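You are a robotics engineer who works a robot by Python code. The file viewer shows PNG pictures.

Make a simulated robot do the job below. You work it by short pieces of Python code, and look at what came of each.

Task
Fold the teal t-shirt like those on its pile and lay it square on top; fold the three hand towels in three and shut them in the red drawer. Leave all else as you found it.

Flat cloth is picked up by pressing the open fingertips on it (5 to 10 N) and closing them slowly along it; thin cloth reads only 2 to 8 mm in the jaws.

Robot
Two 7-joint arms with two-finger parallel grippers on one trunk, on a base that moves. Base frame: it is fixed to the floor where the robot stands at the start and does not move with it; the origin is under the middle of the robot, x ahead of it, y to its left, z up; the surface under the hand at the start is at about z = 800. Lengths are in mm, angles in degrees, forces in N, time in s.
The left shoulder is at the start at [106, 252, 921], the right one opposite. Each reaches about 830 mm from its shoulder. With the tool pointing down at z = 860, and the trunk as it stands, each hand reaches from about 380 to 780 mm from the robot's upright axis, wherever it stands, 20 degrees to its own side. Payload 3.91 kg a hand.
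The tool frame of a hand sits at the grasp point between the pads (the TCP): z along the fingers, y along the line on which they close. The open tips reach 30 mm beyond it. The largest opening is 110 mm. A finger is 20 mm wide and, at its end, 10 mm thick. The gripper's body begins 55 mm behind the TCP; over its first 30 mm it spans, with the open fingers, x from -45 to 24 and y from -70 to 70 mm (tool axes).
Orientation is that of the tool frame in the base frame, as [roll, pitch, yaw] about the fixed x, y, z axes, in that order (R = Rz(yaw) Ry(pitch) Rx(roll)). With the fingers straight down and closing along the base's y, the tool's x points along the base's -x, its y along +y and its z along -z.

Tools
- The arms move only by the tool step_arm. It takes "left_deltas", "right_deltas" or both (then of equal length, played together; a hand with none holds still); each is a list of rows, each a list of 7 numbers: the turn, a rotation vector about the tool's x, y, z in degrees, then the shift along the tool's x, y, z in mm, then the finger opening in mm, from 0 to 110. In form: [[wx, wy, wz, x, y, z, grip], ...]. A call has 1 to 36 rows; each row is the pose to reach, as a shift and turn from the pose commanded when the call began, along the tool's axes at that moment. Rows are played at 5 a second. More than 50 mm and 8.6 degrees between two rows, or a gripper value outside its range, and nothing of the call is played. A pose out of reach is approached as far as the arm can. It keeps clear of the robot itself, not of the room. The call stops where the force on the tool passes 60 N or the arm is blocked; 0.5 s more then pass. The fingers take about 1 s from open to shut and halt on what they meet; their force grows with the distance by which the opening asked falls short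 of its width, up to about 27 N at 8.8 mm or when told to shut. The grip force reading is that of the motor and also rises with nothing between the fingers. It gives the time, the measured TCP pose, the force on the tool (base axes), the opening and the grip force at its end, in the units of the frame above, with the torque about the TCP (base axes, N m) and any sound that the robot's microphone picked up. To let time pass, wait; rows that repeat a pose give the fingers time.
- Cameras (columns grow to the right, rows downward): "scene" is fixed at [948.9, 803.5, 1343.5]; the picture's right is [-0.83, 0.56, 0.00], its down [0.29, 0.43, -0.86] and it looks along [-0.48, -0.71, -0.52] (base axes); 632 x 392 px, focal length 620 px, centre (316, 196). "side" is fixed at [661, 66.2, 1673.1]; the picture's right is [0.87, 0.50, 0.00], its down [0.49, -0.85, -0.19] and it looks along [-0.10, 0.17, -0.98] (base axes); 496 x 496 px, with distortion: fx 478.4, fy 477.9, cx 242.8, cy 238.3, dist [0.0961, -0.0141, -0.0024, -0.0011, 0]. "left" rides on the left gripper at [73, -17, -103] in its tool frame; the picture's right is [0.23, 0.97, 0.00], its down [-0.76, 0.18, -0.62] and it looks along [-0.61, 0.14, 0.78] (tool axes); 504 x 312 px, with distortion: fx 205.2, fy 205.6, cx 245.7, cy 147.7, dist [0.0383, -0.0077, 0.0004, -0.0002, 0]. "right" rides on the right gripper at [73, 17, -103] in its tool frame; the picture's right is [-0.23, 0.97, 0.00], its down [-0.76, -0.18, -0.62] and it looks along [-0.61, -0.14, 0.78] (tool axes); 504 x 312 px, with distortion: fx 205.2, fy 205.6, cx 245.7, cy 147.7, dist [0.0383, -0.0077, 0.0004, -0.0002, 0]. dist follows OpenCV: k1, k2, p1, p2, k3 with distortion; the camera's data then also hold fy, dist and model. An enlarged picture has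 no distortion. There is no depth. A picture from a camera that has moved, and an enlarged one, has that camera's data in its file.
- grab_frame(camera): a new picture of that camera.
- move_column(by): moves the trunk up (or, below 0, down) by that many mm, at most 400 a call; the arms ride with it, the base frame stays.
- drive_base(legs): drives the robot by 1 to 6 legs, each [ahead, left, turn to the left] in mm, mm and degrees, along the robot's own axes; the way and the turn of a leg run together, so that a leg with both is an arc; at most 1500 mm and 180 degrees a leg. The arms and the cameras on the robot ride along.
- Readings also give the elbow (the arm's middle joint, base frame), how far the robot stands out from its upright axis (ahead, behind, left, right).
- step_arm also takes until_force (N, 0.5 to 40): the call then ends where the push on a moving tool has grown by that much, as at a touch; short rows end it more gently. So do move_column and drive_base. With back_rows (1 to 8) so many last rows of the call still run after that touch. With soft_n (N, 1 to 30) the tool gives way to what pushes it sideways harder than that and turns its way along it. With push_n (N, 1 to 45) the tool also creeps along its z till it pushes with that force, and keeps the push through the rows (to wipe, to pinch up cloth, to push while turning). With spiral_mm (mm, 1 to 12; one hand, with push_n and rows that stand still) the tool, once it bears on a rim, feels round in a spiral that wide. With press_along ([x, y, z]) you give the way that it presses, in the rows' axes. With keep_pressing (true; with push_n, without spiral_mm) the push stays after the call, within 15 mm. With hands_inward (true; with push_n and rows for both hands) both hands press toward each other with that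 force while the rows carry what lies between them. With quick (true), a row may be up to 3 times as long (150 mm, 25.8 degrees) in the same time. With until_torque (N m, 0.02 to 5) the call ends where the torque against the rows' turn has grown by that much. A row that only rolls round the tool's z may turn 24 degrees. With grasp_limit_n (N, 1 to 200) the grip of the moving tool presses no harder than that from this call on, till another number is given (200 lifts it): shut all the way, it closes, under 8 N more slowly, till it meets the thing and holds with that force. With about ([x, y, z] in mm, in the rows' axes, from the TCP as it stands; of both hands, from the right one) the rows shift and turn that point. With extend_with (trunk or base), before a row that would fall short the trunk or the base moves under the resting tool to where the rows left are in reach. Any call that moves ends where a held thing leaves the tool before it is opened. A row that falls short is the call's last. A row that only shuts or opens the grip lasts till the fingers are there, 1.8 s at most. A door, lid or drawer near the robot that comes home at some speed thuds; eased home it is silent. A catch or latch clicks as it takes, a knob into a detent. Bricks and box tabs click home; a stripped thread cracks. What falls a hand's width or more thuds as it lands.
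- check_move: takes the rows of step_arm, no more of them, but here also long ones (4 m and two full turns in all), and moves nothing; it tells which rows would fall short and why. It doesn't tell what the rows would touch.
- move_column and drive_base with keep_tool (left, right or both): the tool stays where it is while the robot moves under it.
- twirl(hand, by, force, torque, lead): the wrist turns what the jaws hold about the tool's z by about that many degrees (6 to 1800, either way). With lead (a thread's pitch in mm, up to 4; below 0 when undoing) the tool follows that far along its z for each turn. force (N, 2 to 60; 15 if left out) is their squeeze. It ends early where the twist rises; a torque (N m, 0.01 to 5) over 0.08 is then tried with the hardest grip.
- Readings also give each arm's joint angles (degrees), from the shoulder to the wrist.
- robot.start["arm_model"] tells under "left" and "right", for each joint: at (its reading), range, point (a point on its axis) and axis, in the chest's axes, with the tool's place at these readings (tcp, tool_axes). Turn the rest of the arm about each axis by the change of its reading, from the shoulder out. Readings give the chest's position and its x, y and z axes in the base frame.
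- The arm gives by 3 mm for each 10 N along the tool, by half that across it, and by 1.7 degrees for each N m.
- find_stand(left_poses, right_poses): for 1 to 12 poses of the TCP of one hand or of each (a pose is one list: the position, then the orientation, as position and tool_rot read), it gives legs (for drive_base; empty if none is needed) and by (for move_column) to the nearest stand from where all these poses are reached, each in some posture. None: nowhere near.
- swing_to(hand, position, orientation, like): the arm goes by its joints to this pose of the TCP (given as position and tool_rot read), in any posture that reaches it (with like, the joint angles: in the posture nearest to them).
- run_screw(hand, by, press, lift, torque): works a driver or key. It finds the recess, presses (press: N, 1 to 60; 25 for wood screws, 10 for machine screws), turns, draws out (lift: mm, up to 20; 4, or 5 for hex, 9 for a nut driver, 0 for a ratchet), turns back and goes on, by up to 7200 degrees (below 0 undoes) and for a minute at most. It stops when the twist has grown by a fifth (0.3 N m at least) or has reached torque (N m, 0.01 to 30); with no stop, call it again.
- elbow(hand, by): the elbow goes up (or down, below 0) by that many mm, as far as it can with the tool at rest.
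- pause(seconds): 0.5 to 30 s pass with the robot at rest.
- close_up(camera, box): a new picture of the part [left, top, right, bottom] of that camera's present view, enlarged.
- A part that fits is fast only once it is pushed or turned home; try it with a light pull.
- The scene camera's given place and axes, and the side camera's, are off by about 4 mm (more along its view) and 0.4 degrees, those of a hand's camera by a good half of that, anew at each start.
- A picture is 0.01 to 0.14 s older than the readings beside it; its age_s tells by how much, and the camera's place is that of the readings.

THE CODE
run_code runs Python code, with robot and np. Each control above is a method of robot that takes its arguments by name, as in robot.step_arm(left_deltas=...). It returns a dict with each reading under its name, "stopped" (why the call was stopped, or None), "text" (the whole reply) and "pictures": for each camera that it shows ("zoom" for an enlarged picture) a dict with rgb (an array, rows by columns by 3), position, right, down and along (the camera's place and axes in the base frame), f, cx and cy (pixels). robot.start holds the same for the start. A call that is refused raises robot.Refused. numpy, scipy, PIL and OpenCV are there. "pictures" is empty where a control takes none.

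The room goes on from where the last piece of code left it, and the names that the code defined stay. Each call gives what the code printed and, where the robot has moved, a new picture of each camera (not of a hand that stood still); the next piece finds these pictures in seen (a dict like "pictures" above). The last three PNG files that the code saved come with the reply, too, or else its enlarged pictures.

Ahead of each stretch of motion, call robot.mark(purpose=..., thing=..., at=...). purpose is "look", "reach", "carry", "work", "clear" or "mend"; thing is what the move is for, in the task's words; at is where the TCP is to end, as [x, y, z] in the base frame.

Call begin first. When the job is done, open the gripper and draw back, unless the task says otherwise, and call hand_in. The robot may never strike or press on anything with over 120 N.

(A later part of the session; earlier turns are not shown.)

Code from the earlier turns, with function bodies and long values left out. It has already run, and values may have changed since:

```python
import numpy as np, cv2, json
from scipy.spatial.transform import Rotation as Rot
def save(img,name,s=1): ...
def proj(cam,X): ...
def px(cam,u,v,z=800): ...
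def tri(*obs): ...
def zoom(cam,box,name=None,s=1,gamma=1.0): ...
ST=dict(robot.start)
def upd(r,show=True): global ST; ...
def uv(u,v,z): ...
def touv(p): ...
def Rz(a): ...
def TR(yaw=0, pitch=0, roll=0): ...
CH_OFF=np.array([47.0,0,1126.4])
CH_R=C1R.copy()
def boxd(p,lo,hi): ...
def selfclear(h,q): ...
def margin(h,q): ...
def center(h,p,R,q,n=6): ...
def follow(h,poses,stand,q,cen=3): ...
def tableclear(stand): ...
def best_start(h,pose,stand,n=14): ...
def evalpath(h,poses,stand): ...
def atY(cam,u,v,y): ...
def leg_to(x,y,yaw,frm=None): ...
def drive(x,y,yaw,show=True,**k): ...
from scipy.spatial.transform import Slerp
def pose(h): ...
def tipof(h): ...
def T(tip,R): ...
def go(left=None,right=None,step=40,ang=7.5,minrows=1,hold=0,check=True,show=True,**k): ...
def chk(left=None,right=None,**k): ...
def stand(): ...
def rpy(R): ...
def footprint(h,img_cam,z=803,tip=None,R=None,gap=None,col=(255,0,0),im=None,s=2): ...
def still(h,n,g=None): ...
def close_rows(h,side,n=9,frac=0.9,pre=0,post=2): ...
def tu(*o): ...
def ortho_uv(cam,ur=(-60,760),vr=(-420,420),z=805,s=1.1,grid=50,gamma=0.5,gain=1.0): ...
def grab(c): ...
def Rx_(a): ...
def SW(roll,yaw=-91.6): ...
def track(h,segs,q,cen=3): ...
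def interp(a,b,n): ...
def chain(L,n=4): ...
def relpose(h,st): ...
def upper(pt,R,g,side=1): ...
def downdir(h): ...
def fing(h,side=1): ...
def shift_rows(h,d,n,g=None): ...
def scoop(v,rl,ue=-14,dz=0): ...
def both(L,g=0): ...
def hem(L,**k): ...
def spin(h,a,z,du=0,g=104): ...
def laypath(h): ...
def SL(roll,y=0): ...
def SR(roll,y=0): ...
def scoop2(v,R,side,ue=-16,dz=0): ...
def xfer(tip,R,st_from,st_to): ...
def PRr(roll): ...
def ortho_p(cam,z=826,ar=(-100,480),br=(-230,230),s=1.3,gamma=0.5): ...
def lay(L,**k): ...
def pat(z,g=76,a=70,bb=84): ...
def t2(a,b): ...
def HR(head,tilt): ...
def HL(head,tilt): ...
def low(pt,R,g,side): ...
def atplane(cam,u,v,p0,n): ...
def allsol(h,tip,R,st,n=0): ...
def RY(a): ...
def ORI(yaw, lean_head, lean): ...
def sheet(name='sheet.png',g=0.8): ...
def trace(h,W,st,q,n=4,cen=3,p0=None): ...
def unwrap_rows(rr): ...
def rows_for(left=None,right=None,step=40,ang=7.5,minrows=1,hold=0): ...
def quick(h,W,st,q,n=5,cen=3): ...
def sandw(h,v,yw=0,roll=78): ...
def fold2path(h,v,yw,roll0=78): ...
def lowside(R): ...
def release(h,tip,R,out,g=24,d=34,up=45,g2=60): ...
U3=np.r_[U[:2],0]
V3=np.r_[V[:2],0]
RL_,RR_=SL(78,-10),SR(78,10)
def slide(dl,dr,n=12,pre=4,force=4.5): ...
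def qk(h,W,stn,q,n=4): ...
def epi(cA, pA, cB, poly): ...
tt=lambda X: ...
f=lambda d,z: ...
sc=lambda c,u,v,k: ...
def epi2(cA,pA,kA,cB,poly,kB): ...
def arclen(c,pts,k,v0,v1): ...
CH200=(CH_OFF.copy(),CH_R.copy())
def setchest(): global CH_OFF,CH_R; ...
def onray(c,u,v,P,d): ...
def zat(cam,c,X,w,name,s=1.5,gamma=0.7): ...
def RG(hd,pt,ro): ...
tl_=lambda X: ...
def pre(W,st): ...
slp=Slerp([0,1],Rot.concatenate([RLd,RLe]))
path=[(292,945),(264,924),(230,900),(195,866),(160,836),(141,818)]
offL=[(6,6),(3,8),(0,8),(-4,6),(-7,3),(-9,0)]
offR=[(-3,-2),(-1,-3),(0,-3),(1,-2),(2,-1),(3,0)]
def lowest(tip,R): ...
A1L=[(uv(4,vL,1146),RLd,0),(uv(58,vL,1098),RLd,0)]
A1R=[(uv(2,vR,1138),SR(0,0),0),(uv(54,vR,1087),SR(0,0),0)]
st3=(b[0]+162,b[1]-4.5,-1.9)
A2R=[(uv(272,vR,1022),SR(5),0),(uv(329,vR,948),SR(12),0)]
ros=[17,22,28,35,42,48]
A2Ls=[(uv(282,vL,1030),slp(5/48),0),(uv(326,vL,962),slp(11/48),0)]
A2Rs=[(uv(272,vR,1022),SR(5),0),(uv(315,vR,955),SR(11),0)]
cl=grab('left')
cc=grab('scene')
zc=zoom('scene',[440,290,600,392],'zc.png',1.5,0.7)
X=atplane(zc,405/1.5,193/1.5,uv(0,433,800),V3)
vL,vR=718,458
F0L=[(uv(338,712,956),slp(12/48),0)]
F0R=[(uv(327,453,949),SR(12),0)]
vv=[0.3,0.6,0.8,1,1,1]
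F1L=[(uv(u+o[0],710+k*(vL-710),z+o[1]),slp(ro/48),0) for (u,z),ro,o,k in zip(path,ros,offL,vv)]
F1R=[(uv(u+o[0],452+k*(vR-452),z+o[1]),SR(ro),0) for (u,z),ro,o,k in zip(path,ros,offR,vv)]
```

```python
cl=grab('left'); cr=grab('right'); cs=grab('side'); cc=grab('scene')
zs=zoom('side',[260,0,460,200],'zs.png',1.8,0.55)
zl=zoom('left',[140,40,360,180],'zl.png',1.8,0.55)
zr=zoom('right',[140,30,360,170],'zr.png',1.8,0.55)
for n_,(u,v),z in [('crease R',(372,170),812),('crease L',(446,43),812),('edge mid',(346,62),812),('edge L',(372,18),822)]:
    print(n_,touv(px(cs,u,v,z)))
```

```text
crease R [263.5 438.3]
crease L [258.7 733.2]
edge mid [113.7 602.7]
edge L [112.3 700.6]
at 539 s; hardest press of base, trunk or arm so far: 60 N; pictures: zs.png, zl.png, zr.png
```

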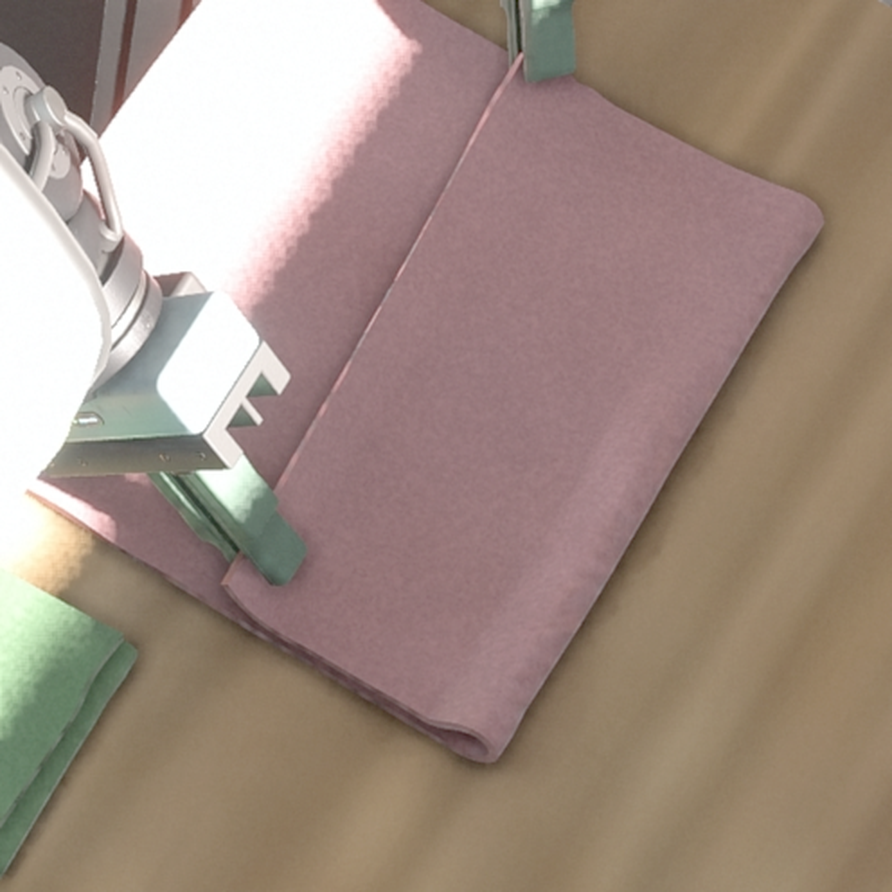

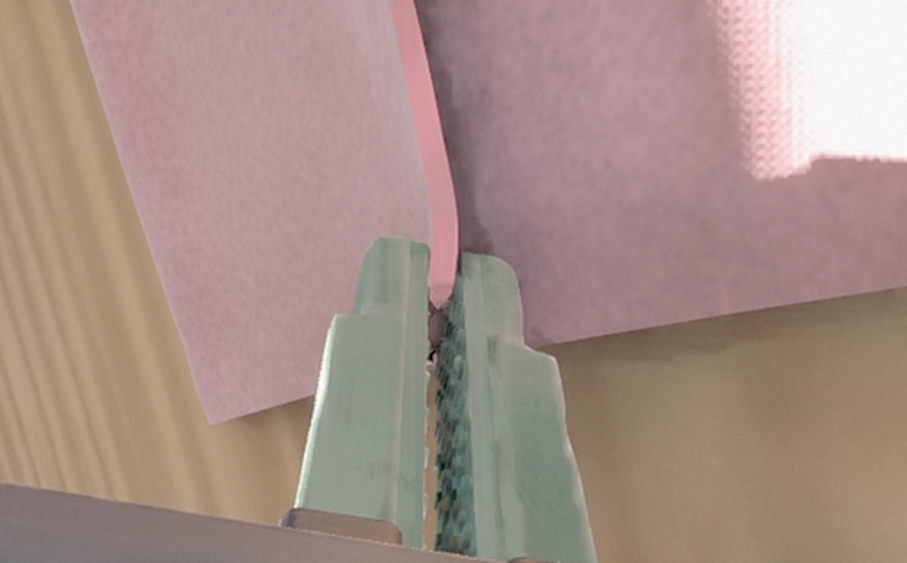

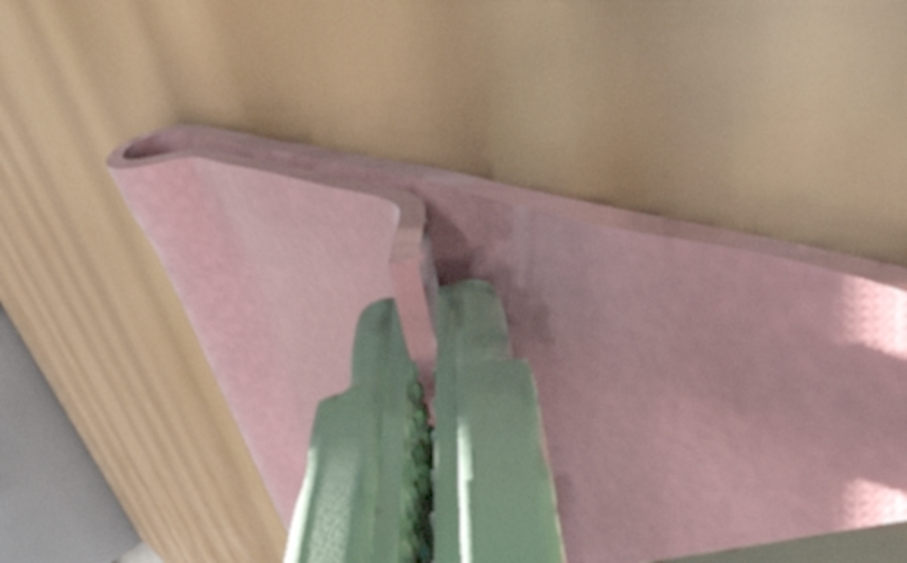

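```python
ql=ST['left_joint angles']; qr=ST['right_joint angles']
RelL=release('left',tipof('left'),pose('left')[1],[-0.72,0.69,0],g=22,d=26,up=45,g2=60)[1:]
RelR=release('right',tipof('right'),pose('right')[1],-U3,g=24,d=36,up=45,g2=60)[1:]
for W in (RelL,RelR): print([(touv(t).tolist(),round(t[2]),lowest(t,R)) for t,R,g in W])
qa=trace('left',RelL,stand(),ql,n=2); qb=trace('right',RelR,stand(),qr,n=2)
st4=(-73,470,-1.7); st5=(185,463,-1.7)
svL,svR=696,468
def scoop(R,v):
    s=lowside(R)
    return [low(uv(-44,v,750),R,90,s)]+[low(uv(u,v,z),R,g,s) for u,z,g in [(-14,757,88),(-14,786,42),(-15,798,0)]]
def lift1(R,v): return [(uv(u,v,z),RY(ro-78)*R,0) for (u,z),ro in zip([(-5,834),(29,873),(67,903),(105,919)],[64,42,20,3])]
def lift2(R,v): return [(uv(u,v,z),RY(ro-78)*R,0) for (u,z),ro in zip([(144,904),(182,873),(216,845),(236,830)],[-12,-28,-40,-44])]
for h,R,v,W0,q_ in (('left',RL_,svL,RelL,qa),('left',TR(78.4,0,-78),svL,RelL,qa),('right',RR_,svR,RelR,qb)):
    print('==',h,np.round(R.apply([1,0,0]),2))
    t,R0=xfer(W0[-1][0],W0[-1][1],stand(),st4)
    mid=(uv(-85,v,830),Slerp([0,1],Rot.concatenate([R0,R]))(0.6),80)
    W=[mid]+scoop(R,v)+lift1(R,v)
    q1=trace(h,W,st4,q_,n=3,p0=(T(t,R0),R0))
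    W2=[W[-1]]+lift2(R,v); t,R0=xfer(W[-1][0],W[-1][1],st4,st5)
    trace(h,W2,st5,q1,n=3,p0=(T(t,R0),R0))
```

```text
[([136.3, 713.6], 825, 816), ([117.1, 731.0], 827, 818), ([109.7, 737.7], 870, 861)]
[([151.8, 457.9], 825, 816), ([115.8, 457.9], 827, 818), ([105.8, 457.9], 870, 861)]
   0 [45, 76, -51, 117, 69, -21, 84] clr 205 elb [ 246. 1020. 1070.]
   2 [45, 75, -50, 118, 68, -23, 84] clr 204 elb [ 248. 1019. 1068.]
   4 [42, 80, -50, 120, 72, -19, 81] clr 205 elb [ 234. 1028. 1093.]
   6 [44, 87, -47, 124, 78, -19, 81] clr 200 elb [ 224. 1035. 1130.]
  err 0 marg 20 clear 200
   0 [105, 3, -117, 106, 28, -88, 30] clr 171 elb [ 495.  201. 1096.]
   2 [102, 6, -112, 106, 25, -89, 24] clr 175 elb [ 491.  188. 1078.]
   4 [99, 5, -111, 111, 23, -96, 26] clr 141 elb [ 487.  190. 1064.]
   6 [106, 4, -110, 117, 30, -99, 29] clr 114 elb [ 497.  196. 1104.]
  err 0 marg 16 clear 114
== left [0.2  0.98 0.  ]
   0 [43, 87, -47, 124, 78, -19, 81] clr 200 elb [  31. 1048. 1130.]
   3 [42, 65, -59, 136, -11, -62, 50] clr 126 elb [  61. 1006. 1010.]
   6 [43, 59, -70, 114, -55, -48, 20] clr 186 elb [ 70. 986. 979.]
   9 [45, 57, -66, 111, -51, -44, 17] clr 193 elb [ 80. 978. 973.]
   12 [43, 57, -64, 113, -50, -44, 15] clr 189 elb [ 73. 981. 974.]
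   15 [40, 56, -62, 112, -52, -43, 16] clr 191 elb [ 65. 978. 968.]
   18 [52, 62, -63, 122, -14, -46, -7] clr 174 elb [  92.  996. 1009.]
   21 [75, 60, -66, 118, 38, -57, -33] clr 196 elb [ 152.  988. 1052.]
   24 [91, 49, -67, 96, 69, -76, -50] clr 216 elb [ 221.  943. 1078.]
   27 [102, 34, -72, 65, 83, -89, -64] clr 198 elb [ 280.  874. 1111.]
  err 0 marg 8 clear 126
   0 [103, 35, -73, 65, 84, -88, -63] clr 197 elb [ 538.  868. 1114.]
   3 [95, 69, -74, 132, 86, -83, -30] clr 146 elb [ 396. 1007. 1123.]
   6 [99, 58, -79, 111, 98, -90, -39] clr 201 elb [ 449.  973. 1116.]
   9 [104, 45, -92, 85, 109, -96, -50] clr 208 elb [ 504.  920. 1118.]
   12 [108, 30, -109, 56, 124, -101, -66] clr 192 elb [ 551.  843. 1118.]
   15 [106, 17, -122, 33, 135, -107, -78] clr 190 elb [ 569.  777. 1101.]
  err 0 marg 8 clear 146
== left [-0.2  -0.98 -0.  ]
   0 [43, 87, -47, 124, 78, -19, 81] clr 200 elb [  31. 1048. 1130.]
   3 [5, 56, -18, 129, -5, -25, 138] clr 154 elb [-40. 990. 970.]
   6 [6, 25, -11, 114, -17, -16, 127] clr 138 elb [-72. 856. 864.]
   9 [12, 25, -12, 111, -11, -17, 122] clr 144 elb [-43. 853. 858.]
   12 [11, 24, -11, 113, -7, -18, 118] clr 141 elb [-49. 850. 858.]
   15 [10, 23, -10, 112, -5, -16, 115] clr 134 elb [-57. 843. 856.]
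   18 [18, 32, -13, 122, 9, -44, 115] clr 161 elb [ -7. 886. 874.]
   21 [43, 35, -19, 118, 31, -77, 116] clr 175 elb [110. 900. 909.]
   24 [71, 36, -33, 96, 52, -94, 119] clr 201 elb [214. 894. 988.]
   27 [95, 31, -56, 65, 72, -96, 115] clr 201 elb [ 279.  861. 1078.]
  err 0 marg 15 clear 134
   0 [97, 32, -60, 65, 75, -94, 115] clr 200 elb [ 537.  859. 1087.]
   3 [86, 68, -63, 132, 84, -87, 149] clr 147 elb [ 395. 1005. 1102.]
   6 [95, 58, -74, 111, 96, -93, 141] clr 203 elb [ 448.  972. 1104.]
   9 [104, 45, -91, 85, 109, -96, 130] clr 208 elb [ 504.  920. 1116.]
   12 [108, 30, -109, 56, 124, -101, 114] clr 192 elb [ 551.  843. 1119.]
   15 [106, 17, -122, 33, 135, -107, 102] clr 190 elb [ 569.  778. 1101.]
  err 0 marg 8 clear 147
== right [ 0.15 -0.99 -0.  ]
   0 [108, 4, -112, 117, 32, -98, 30] clr 114 elb [ 306.  211. 1113.]
   3 [96, 4, -121, 113, 0, -102, 30] clr 123 elb [ 287.  210. 1041.]
   6 [78, 11, -112, 98, -30, -87, 19] clr 181 elb [236. 170. 958.]
   9 [71, 13, -99, 95, -35, -78, 10] clr 181 elb [212. 159. 933.]
   12 [65, 15, -92, 97, -39, -75, 4] clr 171 elb [188. 154. 912.]
   15 [59, 14, -87, 96, -43, -72, 1] clr 160 elb [165. 155. 893.]
   18 [61, 14, -76, 105, -21, -76, -15] clr 163 elb [177. 155. 903.]
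   21 [72, 10, -65, 101, 14, -85, -27] clr 188 elb [230. 174. 950.]
   24 [89, 6, -62, 79, 47, -89, -33] clr 198 elb [ 282.  198. 1031.]
   27 [103, -5, -67, 41, 70, -88, -50] clr 168 elb [ 302.  263. 1111.]
  err 0 marg 13 clear 114
   0 [104, -5, -69, 41, 72, -87, -49] clr 168 elb [ 561.  255. 1115.]
   3 [102, 16, -83, 115, 77, -88, 5] clr 145 elb [ 554.  137. 1099.]
   6 [104, 14, -86, 95, 94, -85, -11] clr 187 elb [ 557.  145. 1108.]
   9 [102, 7, -89, 67, 109, -90, -30] clr 191 elb [ 560.  190. 1095.]
   12 [100, -13, -96, 19, 118, -104, -55] clr 162 elb [ 543.  304. 1083.]
   13 [100, -14, -95, 17, 118, -105, -56] clr 162 elb [ 541.  308. 1081.]
  err 11 marg 9 clear 145
at 539 s; hardest press of base, trunk or arm so far: 60 N; pictures: none, as the robot has not moved
```

```python
sv=(CH_OFF.copy(),CH_R.copy())
CH_OFF,CH_R=CH200
RLf=TR(78.4,0,-78)
st4=(-73,490,-1.7); st5=(195,483,-1.7)
for h,R,v,W0,q_ in (('left',RLf,svL,RelL,qa),('right',RR_,svR,RelR,qb)):
    print('==',h,lowside(R))
    t,R0=xfer(W0[-1][0],W0[-1][1],stand(),st4); t=t-[0,0,45]; print(touv(t),t[2])
    mid=(uv(-80,v,805),Slerp([0,1],Rot.concatenate([R0,R]))(0.6),80)
    W=[mid]+scoop(R,v)+lift1(R,v)
    q1=trace(h,W,st4,q_,n=3,p0=(T(t,R0),R0))
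    W2=[W[-1]]+lift2(R,v); t,R0=xfer(W[-1][0],W[-1][1],st4,st5)
    trace(h,W2,st5,q1,n=3,p0=(T(t,R0),R0))
CH_OFF,CH_R=sv
```

```text
== left 1
[-83.7 764.6] 825.2774111254852
   0 [45, 88, -45, 126, 75, -18, 85] clr 194 elb [  38. 1071. 1092.]
   3 [13, 57, -22, 134, -6, -32, 140] clr 136 elb [ -17. 1013.  925.]
   6 [11, 28, -15, 124, -19, -26, 131] clr 141 elb [-57. 892. 825.]
   9 [17, 27, -15, 121, -12, -27, 125] clr 149 elb [-30. 883. 816.]
   12 [16, 25, -13, 123, -9, -28, 121] clr 144 elb [-36. 878. 815.]
   15 [14, 24, -12, 122, -8, -26, 118] clr 135 elb [-46. 869. 812.]
   18 [25, 31, -14, 130, 8, -54, 117] clr 140 elb [ 16. 903. 826.]
   21 [52, 33, -19, 123, 31, -87, 120] clr 172 elb [143. 910. 868.]
   24 [83, 38, -40, 99, 58, -96, 127] clr 208 elb [240. 924. 977.]
   27 [107, 33, -64, 69, 80, -96, 121] clr 191 elb [ 294.  889. 1070.]
  err 0 marg 10 clear 135
   0 [109, 34, -69, 69, 83, -94, 121] clr 190 elb [ 562.  885. 1079.]
   3 [106, 67, -71, 137, 92, -88, 157] clr 115 elb [ 431. 1023. 1091.]
   6 [111, 58, -81, 117, 103, -92, 148] clr 176 elb [ 475.  993. 1096.]
   9 [116, 47, -95, 93, 115, -95, 136] clr 201 elb [ 523.  947. 1102.]
   12 [118, 33, -109, 68, 127, -100, 123] clr 185 elb [ 565.  883. 1104.]
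   15 [117, 25, -118, 53, 134, -103, 114] clr 180 elb [ 583.  839. 1097.]
  err 0 marg 7 clear 115
== right 1
[-87.6 484.8] 825.4029731288405
   0 [112, 3, -112, 118, 32, -99, 31] clr 108 elb [ 315.  234. 1067.]
   3 [105, 6, -124, 119, 3, -104, 33] clr 120 elb [ 304.  219. 1023.]
   6 [88, 15, -113, 109, -26, -92, 16] clr 175 elb [259. 167. 940.]
   9 [80, 18, -99, 106, -31, -83, 7] clr 184 elb [231. 151. 909.]
   12 [72, 19, -91, 108, -35, -80, -1] clr 175 elb [205. 147. 883.]
   15 [66, 19, -86, 108, -39, -76, -4] clr 169 elb [179. 148. 860.]
   18 [67, 18, -74, 115, -16, -82, -19] clr 164 elb [193. 156. 869.]
   21 [80, 13, -62, 108, 19, -92, -27] clr 188 elb [249. 177. 922.]
   24 [98, 10, -64, 85, 53, -92, -30] clr 193 elb [ 300.  193. 1016.]
   27 [112, 1, -70, 51, 77, -91, -45] clr 163 elb [ 317.  248. 1088.]
  err 0 marg 11 clear 108
   0 [113, 1, -73, 51, 79, -90, -45] clr 161 elb [ 585.  240. 1093.]
   3 [115, 19, -83, 121, 85, -87, 9] clr 98 elb [ 573.  137. 1101.]
   6 [115, 19, -86, 103, 100, -85, -8] clr 168 elb [ 574.  141. 1099.]
   9 [112, 13, -89, 78, 113, -90, -25] clr 179 elb [ 580.  175. 1079.]
   12 [110, 2, -96, 49, 124, -99, -41] clr 172 elb [ 582.  238. 1066.]
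   15 [109, -11, -108, 21, 134, -108, -56] clr 157 elb [ 570.  311. 1056.]
  err 0 marg 7 clear 98
at 539 s; hardest press of base, trunk or arm so far: 60 N; pictures: none, as the robot has not moved
```

```python
RelL2=RelL[:2]+[(uv(108,728,862),TR(55,0,-54),50),(uv(104,700,884),TR(72,0,-64),70)]
RelR2=RelR[:2]+[(uv(108,460,862),SR(52,2),50),(uv(104,466,884),SR(58,6),70)]
trace('left',RelL2,stand(),ql,n=2); trace('right',RelR2,stand(),qr,n=2)
chk(left=RelL2,right=RelR2,step=12,ang=5)
```

```text
0 [45, 76, -51, 117, 69, -21, 84] clr 205 elb [ 246. 1020. 1070.]
   2 [45, 75, -50, 118, 68, -23, 84] clr 204 elb [ 248. 1019. 1068.]
   4 [42, 80, -50, 120, 72, -19, 81] clr 205 elb [ 234. 1028. 1093.]
   6 [27, 84, -36, 129, 30, -19, 130] clr 176 elb [ 218. 1034. 1112.]
   8 [6, 61, -14, 140, 0, -41, 144] clr 118 elb [165. 995. 996.]
  err 0 marg 4 clear 118
   0 [105, 3, -117, 106, 28, -88, 30] clr 171 elb [ 495.  201. 1096.]
   2 [102, 6, -112, 106, 25, -89, 24] clr 175 elb [ 491.  188. 1078.]
   4 [99, 5, -111, 111, 23, -96, 26] clr 141 elb [ 487.  190. 1064.]
   6 [103, 5, -112, 117, 23, -99, 28] clr 116 elb [ 493.  194. 1087.]
   8 [107, 3, -116, 120, 19, -101, 29] clr 99 elb [ 497.  200. 1106.]
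  err 0 marg 14 clear 99
11 every row is in reach
at 539 s; hardest press of base, trunk or arm so far: 60 N; pictures: scene, side
```

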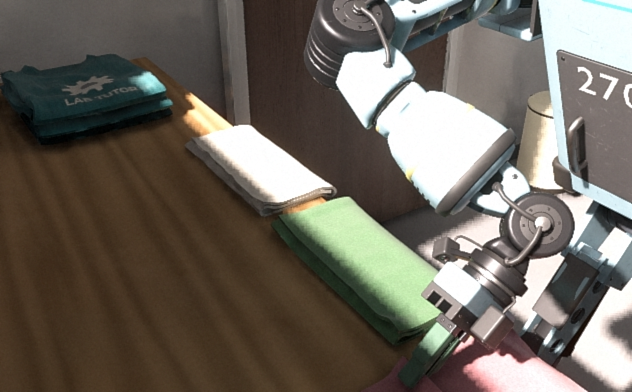

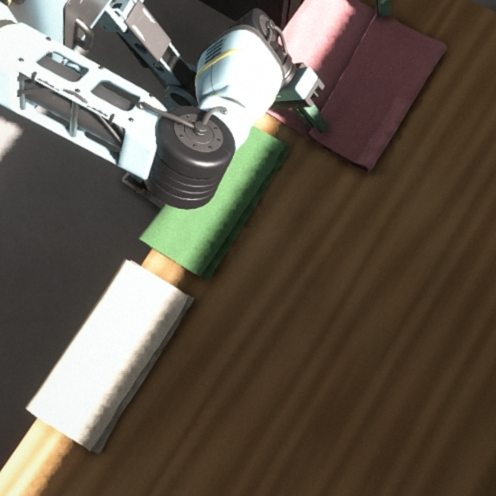

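```python
RelL2=RelL[:2]+[(uv(112,728,862),TR(54,0,-53),50),(uv(114,706,890),TR(66,0,-59),70)]
RelR2=RelR[:2]+[(uv(110,460,862),SR(52,2),50),(uv(112,466,890),SR(58,6),70)]
robot.mark(purpose='clear',thing='pink hand towel',at=[float(x) for x in T(*RelR2[-1][:2])])
go(left=RelL2[:1],right=RelR2[:1],minrows=3,hold=1,show=False)
go(left=RelL2[1:],right=RelR2[1:],step=12,ang=5)
cs=grab('side'); zs=zoom('side',[250,0,460,210],'zs.png',1.8,0.55)
```

```text
t 542.2 stopped: None
  left [554.8, 729.2, 905.9] [-120.7, 0.0, -114.1] F [0.5, 0.4, -0.6] gap 69.7 gf 0.1 q [23, 78, -30, 138, 6, -35, 154] elb [217.1, 1028.1, 1079.0]
  right [544.1, 476.6, 906.2] [-122.0, 0.1, -85.7] F [-0.1, -0.1, -0.4] gap 70.2 gf 0.1 q [115, 0, -121, 120, 25, -96, 37] elb [503.1, 219.1, 1152.0]
  base [119.6, 457.7, -1.7] chest [158.2, 454.5, 1169.9] bow 24.3 travel [-423.0, 91.0]
at 542 s; hardest press of base, trunk or arm so far: 60 N; pictures: scene, right, left, side, zs.png
```

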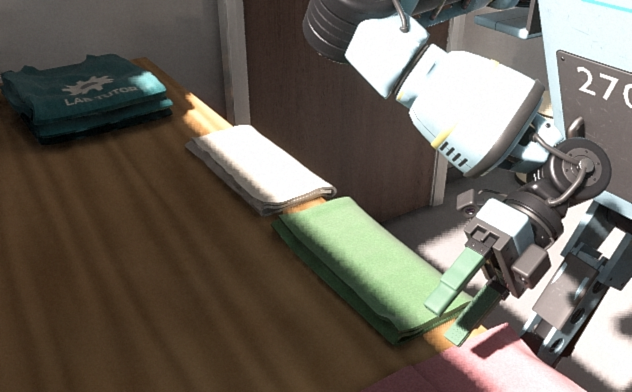

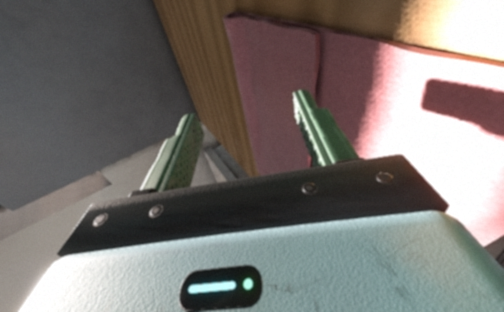

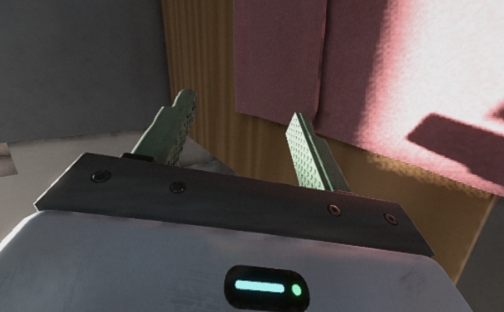

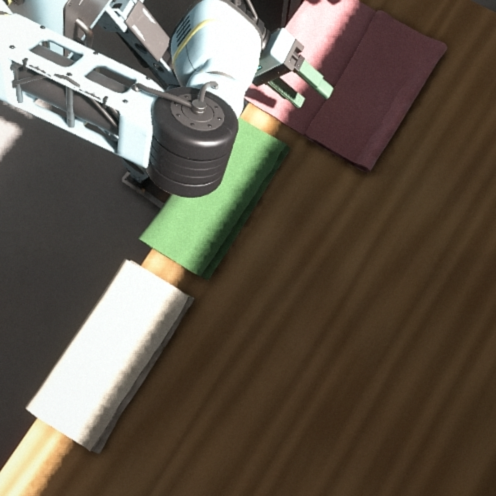

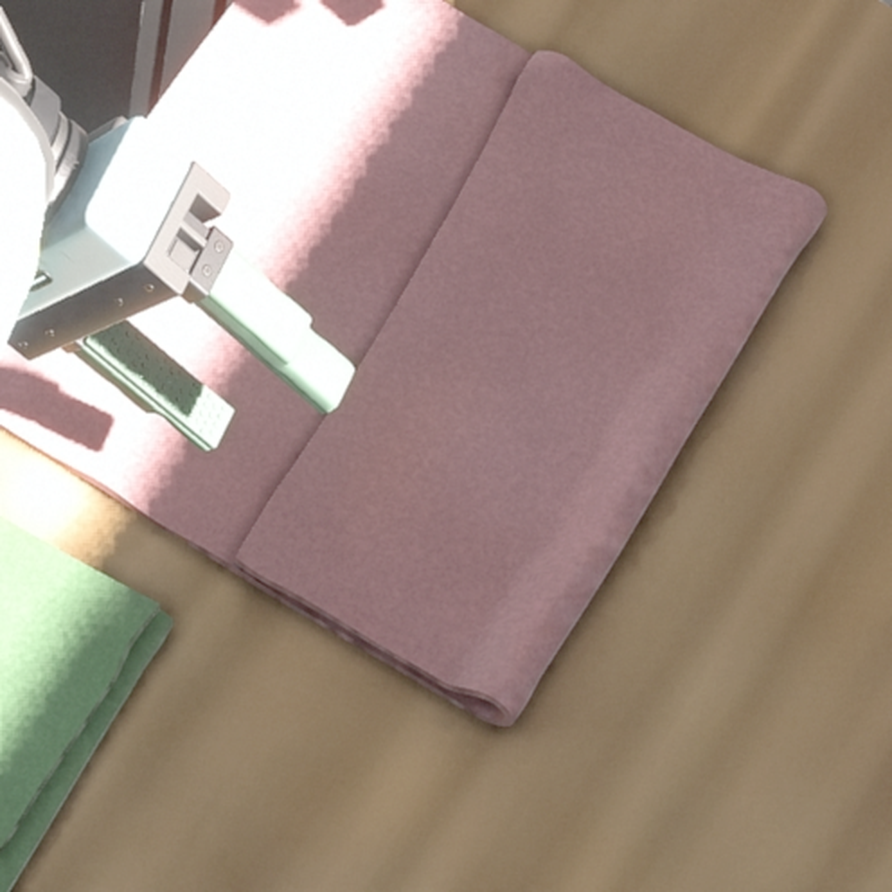

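```python
robot.mark(purpose='reach',thing='pink hand towel',at=[float(x) for x in T(*low(uv(-44,svR,750),RR_,90,1)[:2])])
upd(robot.elbow(hand='left',by=-160))
drive(-75,492,-1.7)
print(touv(tipof('left')),touv(tipof('right')))
upd(robot.move_column(by=-45)); setchest()
print(touv(tipof('left')),tipof('left')[2],touv(tipof('right')),tipof('right')[2])
```

```text
t 544.0 stopped: None
  left [554.8, 728.8, 905.5] [-121.0, 0.3, -114.2] F [0.6, 0.6, -0.8] gap 69.7 gf 0.0 q [6, 44, 3, 138, 36, -50, 100] elb [143.9, 937.9, 924.2]
  right [543.9, 476.2, 906.3] [-122.0, 0.1, -85.7] F [-0.1, 0.0, -0.5] gap 70.2 gf 0.0 q [115, 0, -120, 120, 25, -97, 37] elb [503.1, 219.1, 1152.0]
  base [119.6, 457.7, -1.7] chest [158.4, 454.5, 1169.5] bow 24.3 travel [-423.0, 91.0]
t 545.9 stopped: None
  left [366.3, 761.6, 905.6] [-120.9, 0.2, -114.3] F [0.5, 0.5, -0.9] gap 69.7 gf 0.0 q [6, 44, 3, 138, 35, -50, 100] elb [-43.0, 972.2, 924.1]
  right [355.0, 509.0, 906.1] [-122.0, 0.1, -85.8] F [-0.1, 0.0, -0.3] gap 70.2 gf 0.0 q [115, 0, -121, 120, 25, -97, 37] elb [314.3, 251.9, 1152.0]
  base [-70.1, 489.8, -1.7] chest [-30.9, 488.4, 1169.6] bow 24.3 travel [-423.0, 92.0]
[-75.7 733.8] [-78.4 493.4]
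t 547.1 stopped: None
  left [367.1, 761.0, 861.8] [-121.1, 0.1, -114.4] F [0.4, 0.6, -0.7] gap 69.7 gf 0.0 q [10, 32, 9, 140, 40, -59, 88] elb [-50.0, 918.9, 837.8]
  right [355.2, 509.0, 861.9] [-122.3, 0.1, -85.9] F [-0.3, -0.1, -0.4] gap 70.2 gf 0.2 q [87, 10, -94, 122, -1, -107, 1] elb [269.9, 198.9, 935.0]
  base [-70.5, 489.8, -1.7] chest [-19.2, 487.9, 1123.5] bow 28.7 travel [-378.0, 137.0]
[-75.  733.1] 846.3 [-78.3 493.3] 845.9
at 547 s; hardest press of base, trunk or arm so far: 60 N; pictures: scene, right, left, side
```

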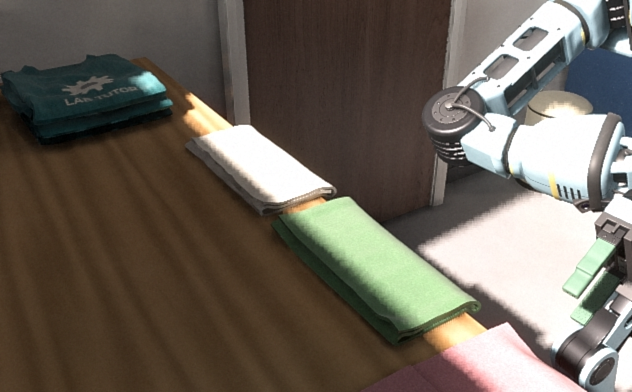

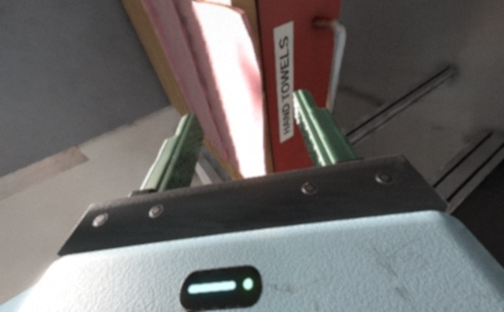

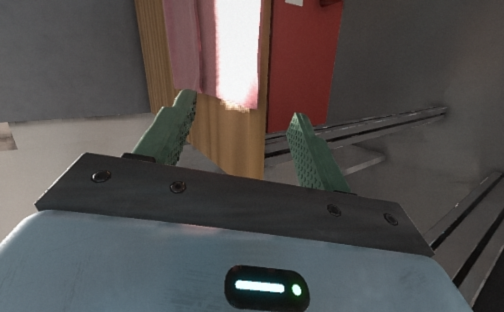

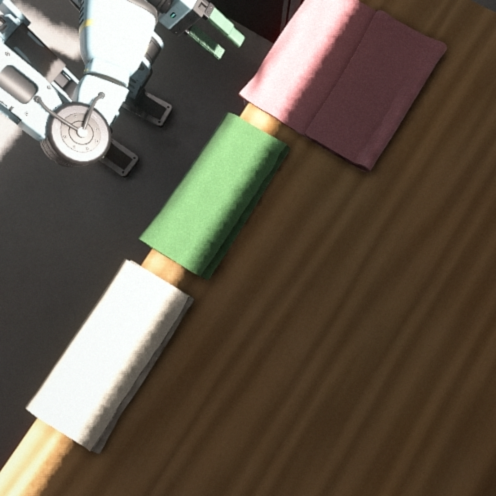

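```python
cl=grab('left'); cr=grab('right'); cs=grab('side'); cc=grab('scene')
zl=zoom('left',[180,0,360,150],'zl.png',1.8,1.0)
zr=zoom('right',[170,0,370,190],'zr.png',1.8,1.0)
zs=zoom('side',[220,0,330,110],'zs.png',1.6,0.8)
print(tri((cs,239.5,93),(cc,507.5,323)))
print(touv(tri((cs,239.5,93),(cc,507.5,323))[0]))
for c,z in ((cl,zl),(cr,zr)):
    print([np.round(proj(z,X)*1.8).tolist() for X in (uv(-38,732,800),uv(-38,696,800),uv(-38,580,800),uv(-38,468,800),uv(-8,732,800),uv(-8,696,770))])
```

```text
(array([426.5, 459.2, 807.7]), [0.3, 0.3])
[-30.9 443. ]
[[436.0, 384.0], [443.0, 234.0], [470.0, -407.0], [513.0, -1425.0], [371.0, 373.0], [458.0, 242.0]]
[[483.0, 617.0], [479.0, 582.0], [459.0, 424.0], [423.0, 136.0], [451.0, 582.0], [486.0, 519.0]]
at 547 s; hardest press of base, trunk or arm so far: 60 N; pictures: zl.png, zr.png, zs.png
```

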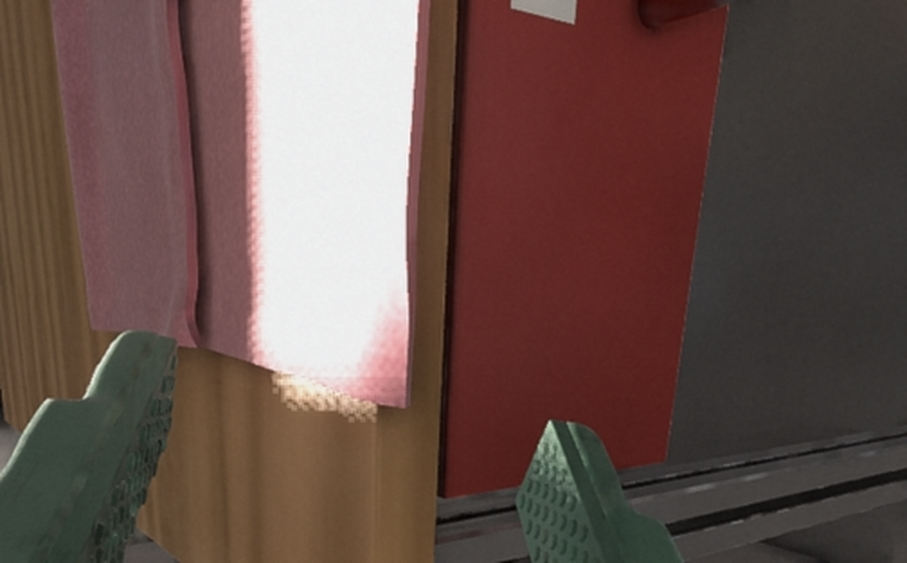

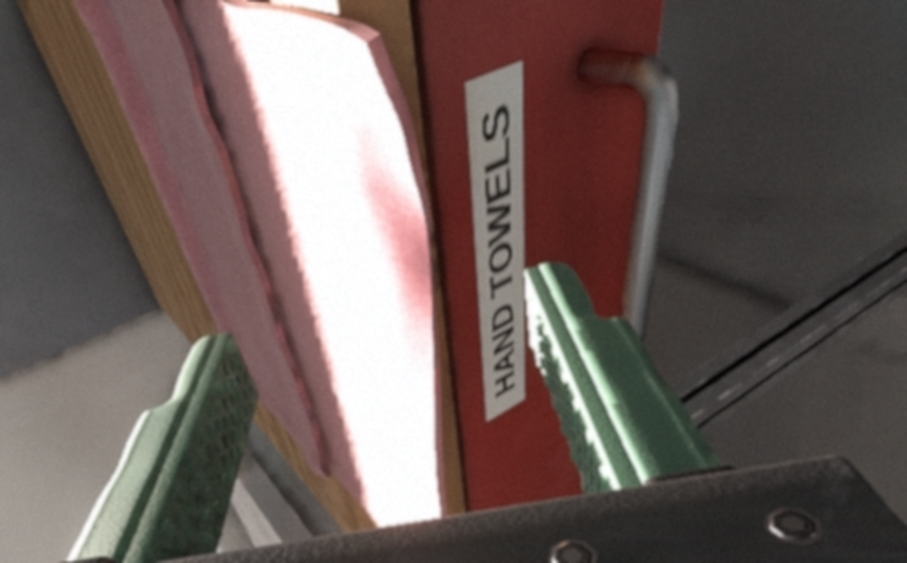

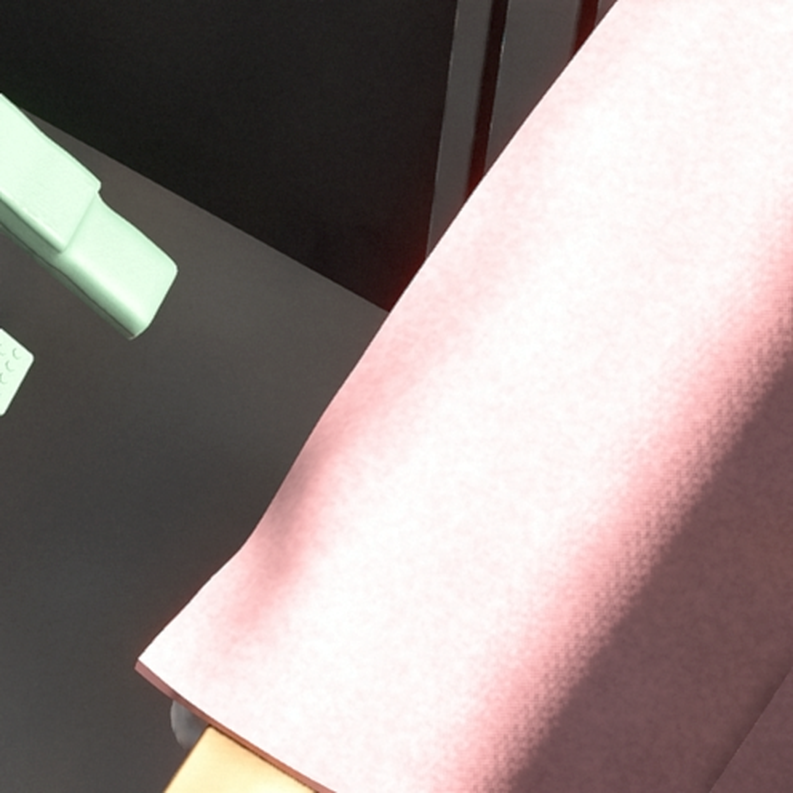

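```python
er=[(368,42),(385,85),(403,130),(418,180),(428,240),(433,300),(436,380),(439,460),(441,515)]
for p_ in [(136,660),(190,600),(243,545),(285,475),(330,405),(400,298),(480,183),(560,75)]:
    X,e=epi2(zs,p_,1.6,zr,er,1.8); print(p_,touv(X),X[2],e)
for z_ in (800,804,808):
    print(z_,[touv(px(zl,a/1.8,b/1.8,z_)).tolist() for a,b in [(405,405),(406,300),(406,210),(413,100),(418,0)]])
print('table edge',[touv(px(zl,a/1.8,b/1.8,800)).tolist() for a,b in [(374,430),(370,550)]])
print('side edge L',[touv(px(zl,a/1.8,b/1.8,804)).tolist() for a,b in [(345,395),(270,370),(200,348),(92,327)]])
print('drawer', [atplane(zl,a/1.8,b/1.8,uv(-8,0,800),U3) for a,b in [(443,495),(667,460),(455,0),(725,10)]], atplane(zl,436/1.8,520/1.8,uv(-8,0,800),U3))
```

```text
(136, 660) [-31.4 442.3] 808.4 0.8
(190, 600) [-30.1 467.2] 801.3 0.0
(243, 545) [-27.5 490.9] 796.7 0.1
(285, 475) [-28.5 514.7] 797.4 0.1
(330, 405) [-28.3 538.1] 799.3 0.1
(400, 298) [-27.6 574.2] 802.7 0.2
(480, 183) [-25.9 614.1] 805.8 0.3
(560, 75) [-22.1 651.5] 807.4 2.4
800 [[-24.7, 739.1], [-23.8, 711.6], [-22.7, 689.6], [-24.4, 665.1], [-25.1, 644.5]]
804 [[-30.1, 738.1], [-29.3, 711.5], [-28.2, 690.2], [-29.7, 666.3], [-30.5, 646.4]]
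808 [[-35.5, 737.1], [-34.7, 711.3], [-33.6, 690.7], [-35.2, 667.6], [-35.9, 648.2]]
table edge [[-9.9, 748.3], [-8.8, 786.0]]
side edge L [[-0.1, 739.1], [48.3, 736.4], [109.9, 733.6], [265.8, 733.4]]
drawer [array([459., 788., 771.]), array([459., 789., 655.]), array([455., 652., 775.]), array([454., 635., 658.])] [459. 796. 774.]
at 547 s; hardest press of base, trunk or arm so far: 60 N; pictures: none, as the robot has not moved
```

```python
svL,svR=701,471
def sp(R,v,u,z,g): return low(uv(u,v,z),R,g,lowside(R))
WL=[sp(RLf,svL,-58,778,56),sp(RLf,svL,-30,779,52),sp(RLf,svL,-14.5,782,48)]
WR=[sp(RR_,svR,-58,778,56),sp(RR_,svR,-30,779,52),sp(RR_,svR,-14.5,782,48)]
chk(left=WL,right=WR,step=15,ang=6)
robot.mark(purpose='reach',thing='pink hand towel',at=[float(x) for x in T(*WR[-1][:2])])
go(left=WL,right=WR,step=15,ang=6)
zl=zoom('left',[150,40,350,190],'zl.png',1.8,1.0)
zr=zoom('right',[150,40,350,190],'zr.png',1.8,1.0)
```

```text
8 every row is in reach
t 549.1 stopped: None
  left [425.9, 722.0, 810.8] [-101.9, 0.2, -101.6] F [0.3, 0.9, -0.4] gap 47.8 gf 0.1 q [12, 8, 0, 124, 18, -29, 80] elb [-57.0, 790.1, 790.0]
  right [420.2, 483.0, 811.2] [-101.7, 0.0, -81.7] F [-0.2, 0.0, -0.4] gap 48.3 gf 0.1 q [87, 16, -108, 108, -26, -89, 13] elb [263.0, 161.1, 934.9]
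  base [-70.5, 489.8, -1.7] chest [-19.3, 487.9, 1123.5] bow 28.7 travel [-378.0, 137.0]
at 549 s; hardest press of base, trunk or arm so far: 60 N; pictures: scene, right, left, side, zl.png, zr.png
```

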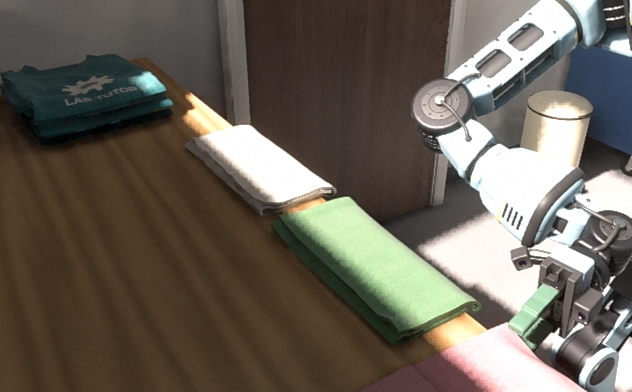

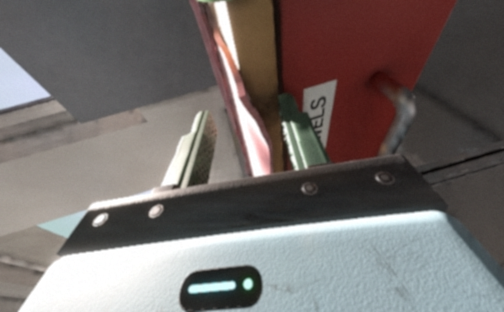

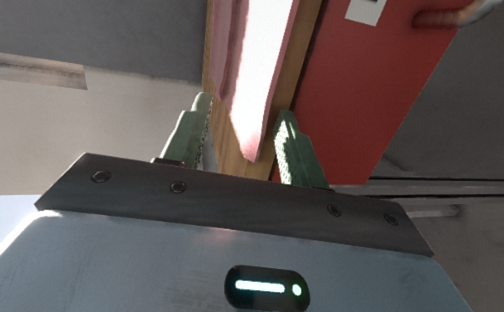

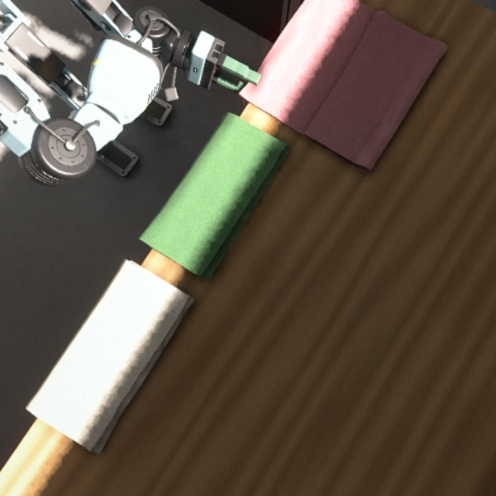

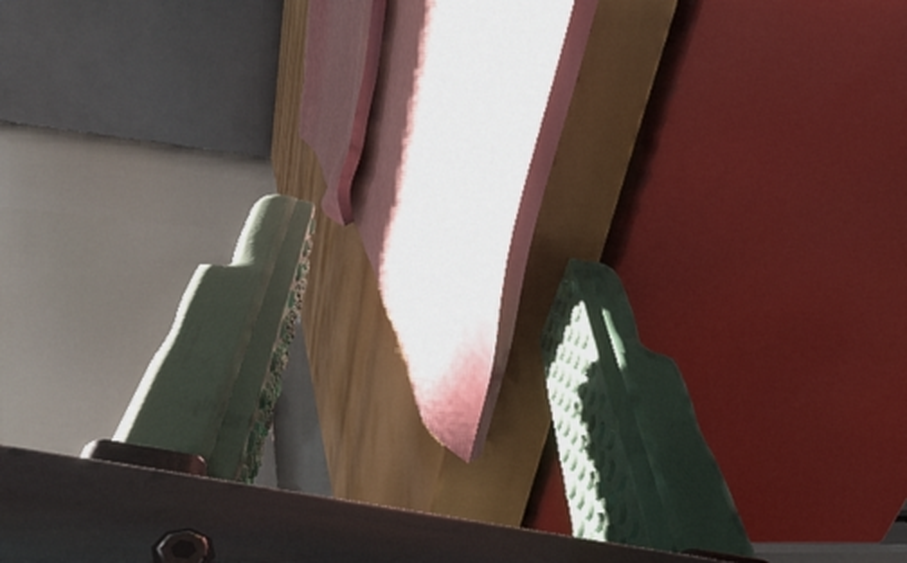

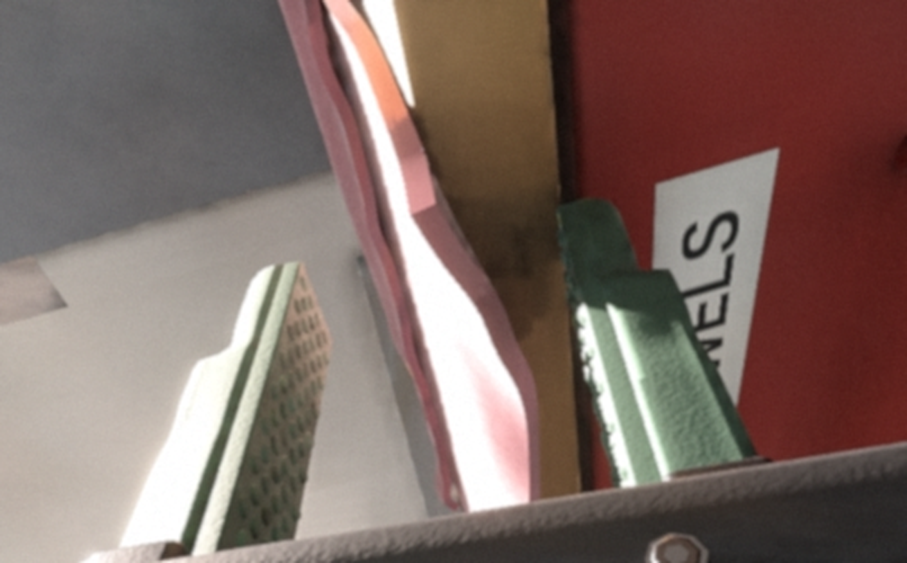

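```python
WL=[sp(RLf,svL,-12.8,790,30),sp(RLf,svL,-12.5,797,12),(uv(-12.3,svL,801.5),RLf,0)]
WR=[sp(RR_,svR,-12.8,789,30),sp(RR_,svR,-12.5,796,12),(uv(-12.3,svR,800.5),RR_,0)]
go(left=WL,right=WR,minrows=6,hold=3)
zl=zoom('left',[180,60,320,180],'zl.png',1.8,1.0)
zr=zoom('right',[180,60,320,180],'zr.png',1.8,1.0)
```

```text
t 552.1 stopped: None
  left [423.3, 722.9, 808.2] [-102.0, -0.2, -101.6] F [0.8, 0.1, -1.0] gap 2.5 gf 26.9 q [12, 9, 0, 124, 19, -29, 80] elb [-61.0, 791.1, 790.9]
  right [416.2, 482.3, 807.1] [-102.0, 0.0, -81.6] F [-1.5, 0.4, -0.3] gap 3.0 gf 26.5 q [87, 16, -108, 109, -27, -89, 13] elb [261.0, 160.0, 931.7]
  base [-70.5, 489.8, -1.7] chest [-19.3, 487.9, 1123.5] bow 28.7 travel [-378.0, 137.0]
at 552 s; hardest press of base, trunk or arm so far: 60 N; pictures: scene, right, left, side, zl.png, zr.png
```

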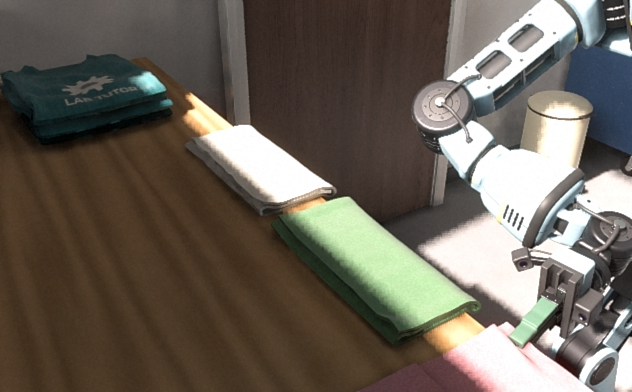

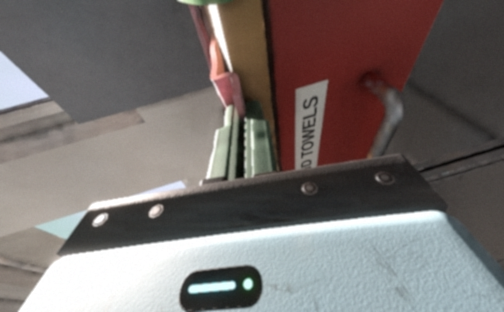

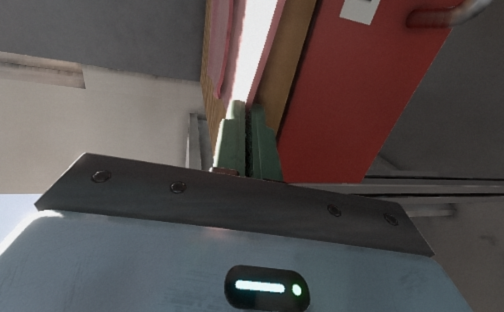

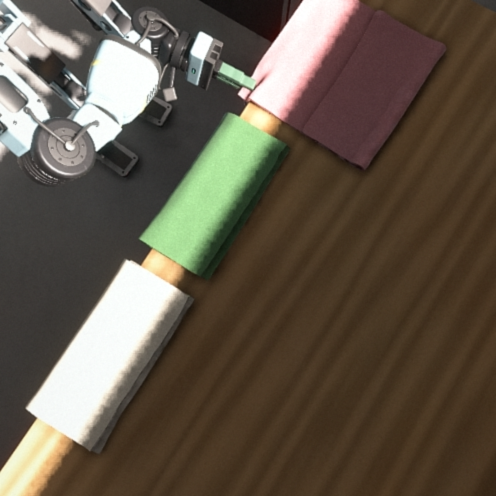

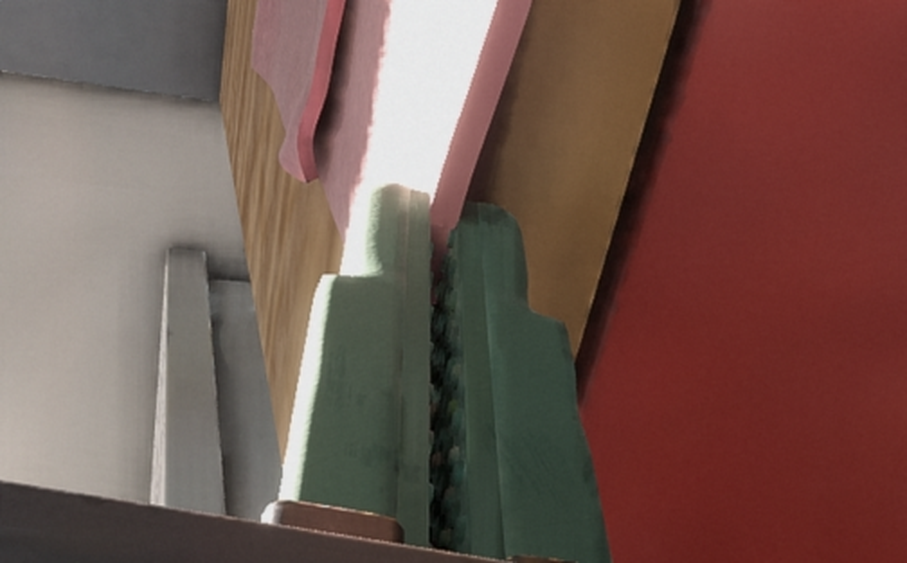

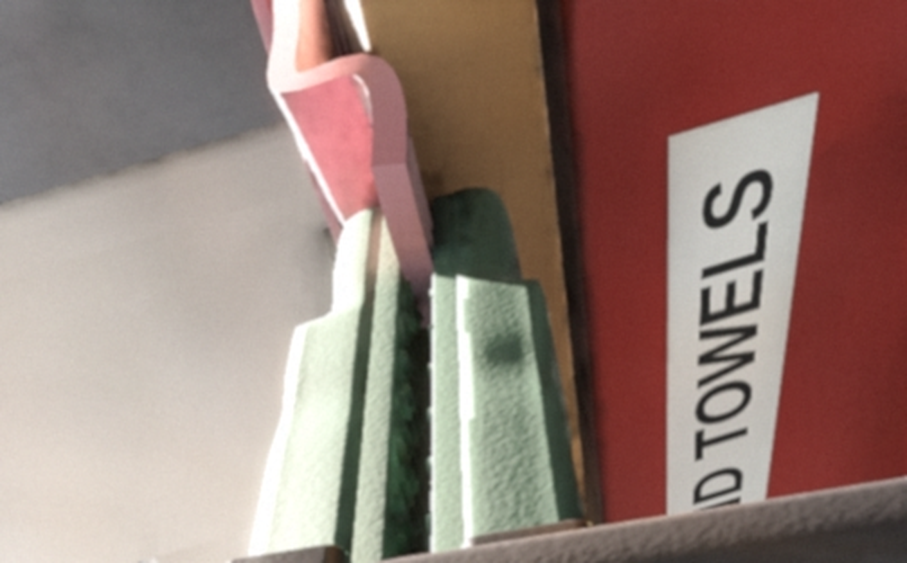

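```python
cs=grab('side'); zs=zoom('side',[225,0,460,235],'zs.png',1.9,0.7)
zs2=zoom('side',[225,55,295,125],'zs2.png',1.6,1.2)
```

```text
at 552 s; hardest press of base, trunk or arm so far: 60 N; pictures: zs.png, zs2.png
```

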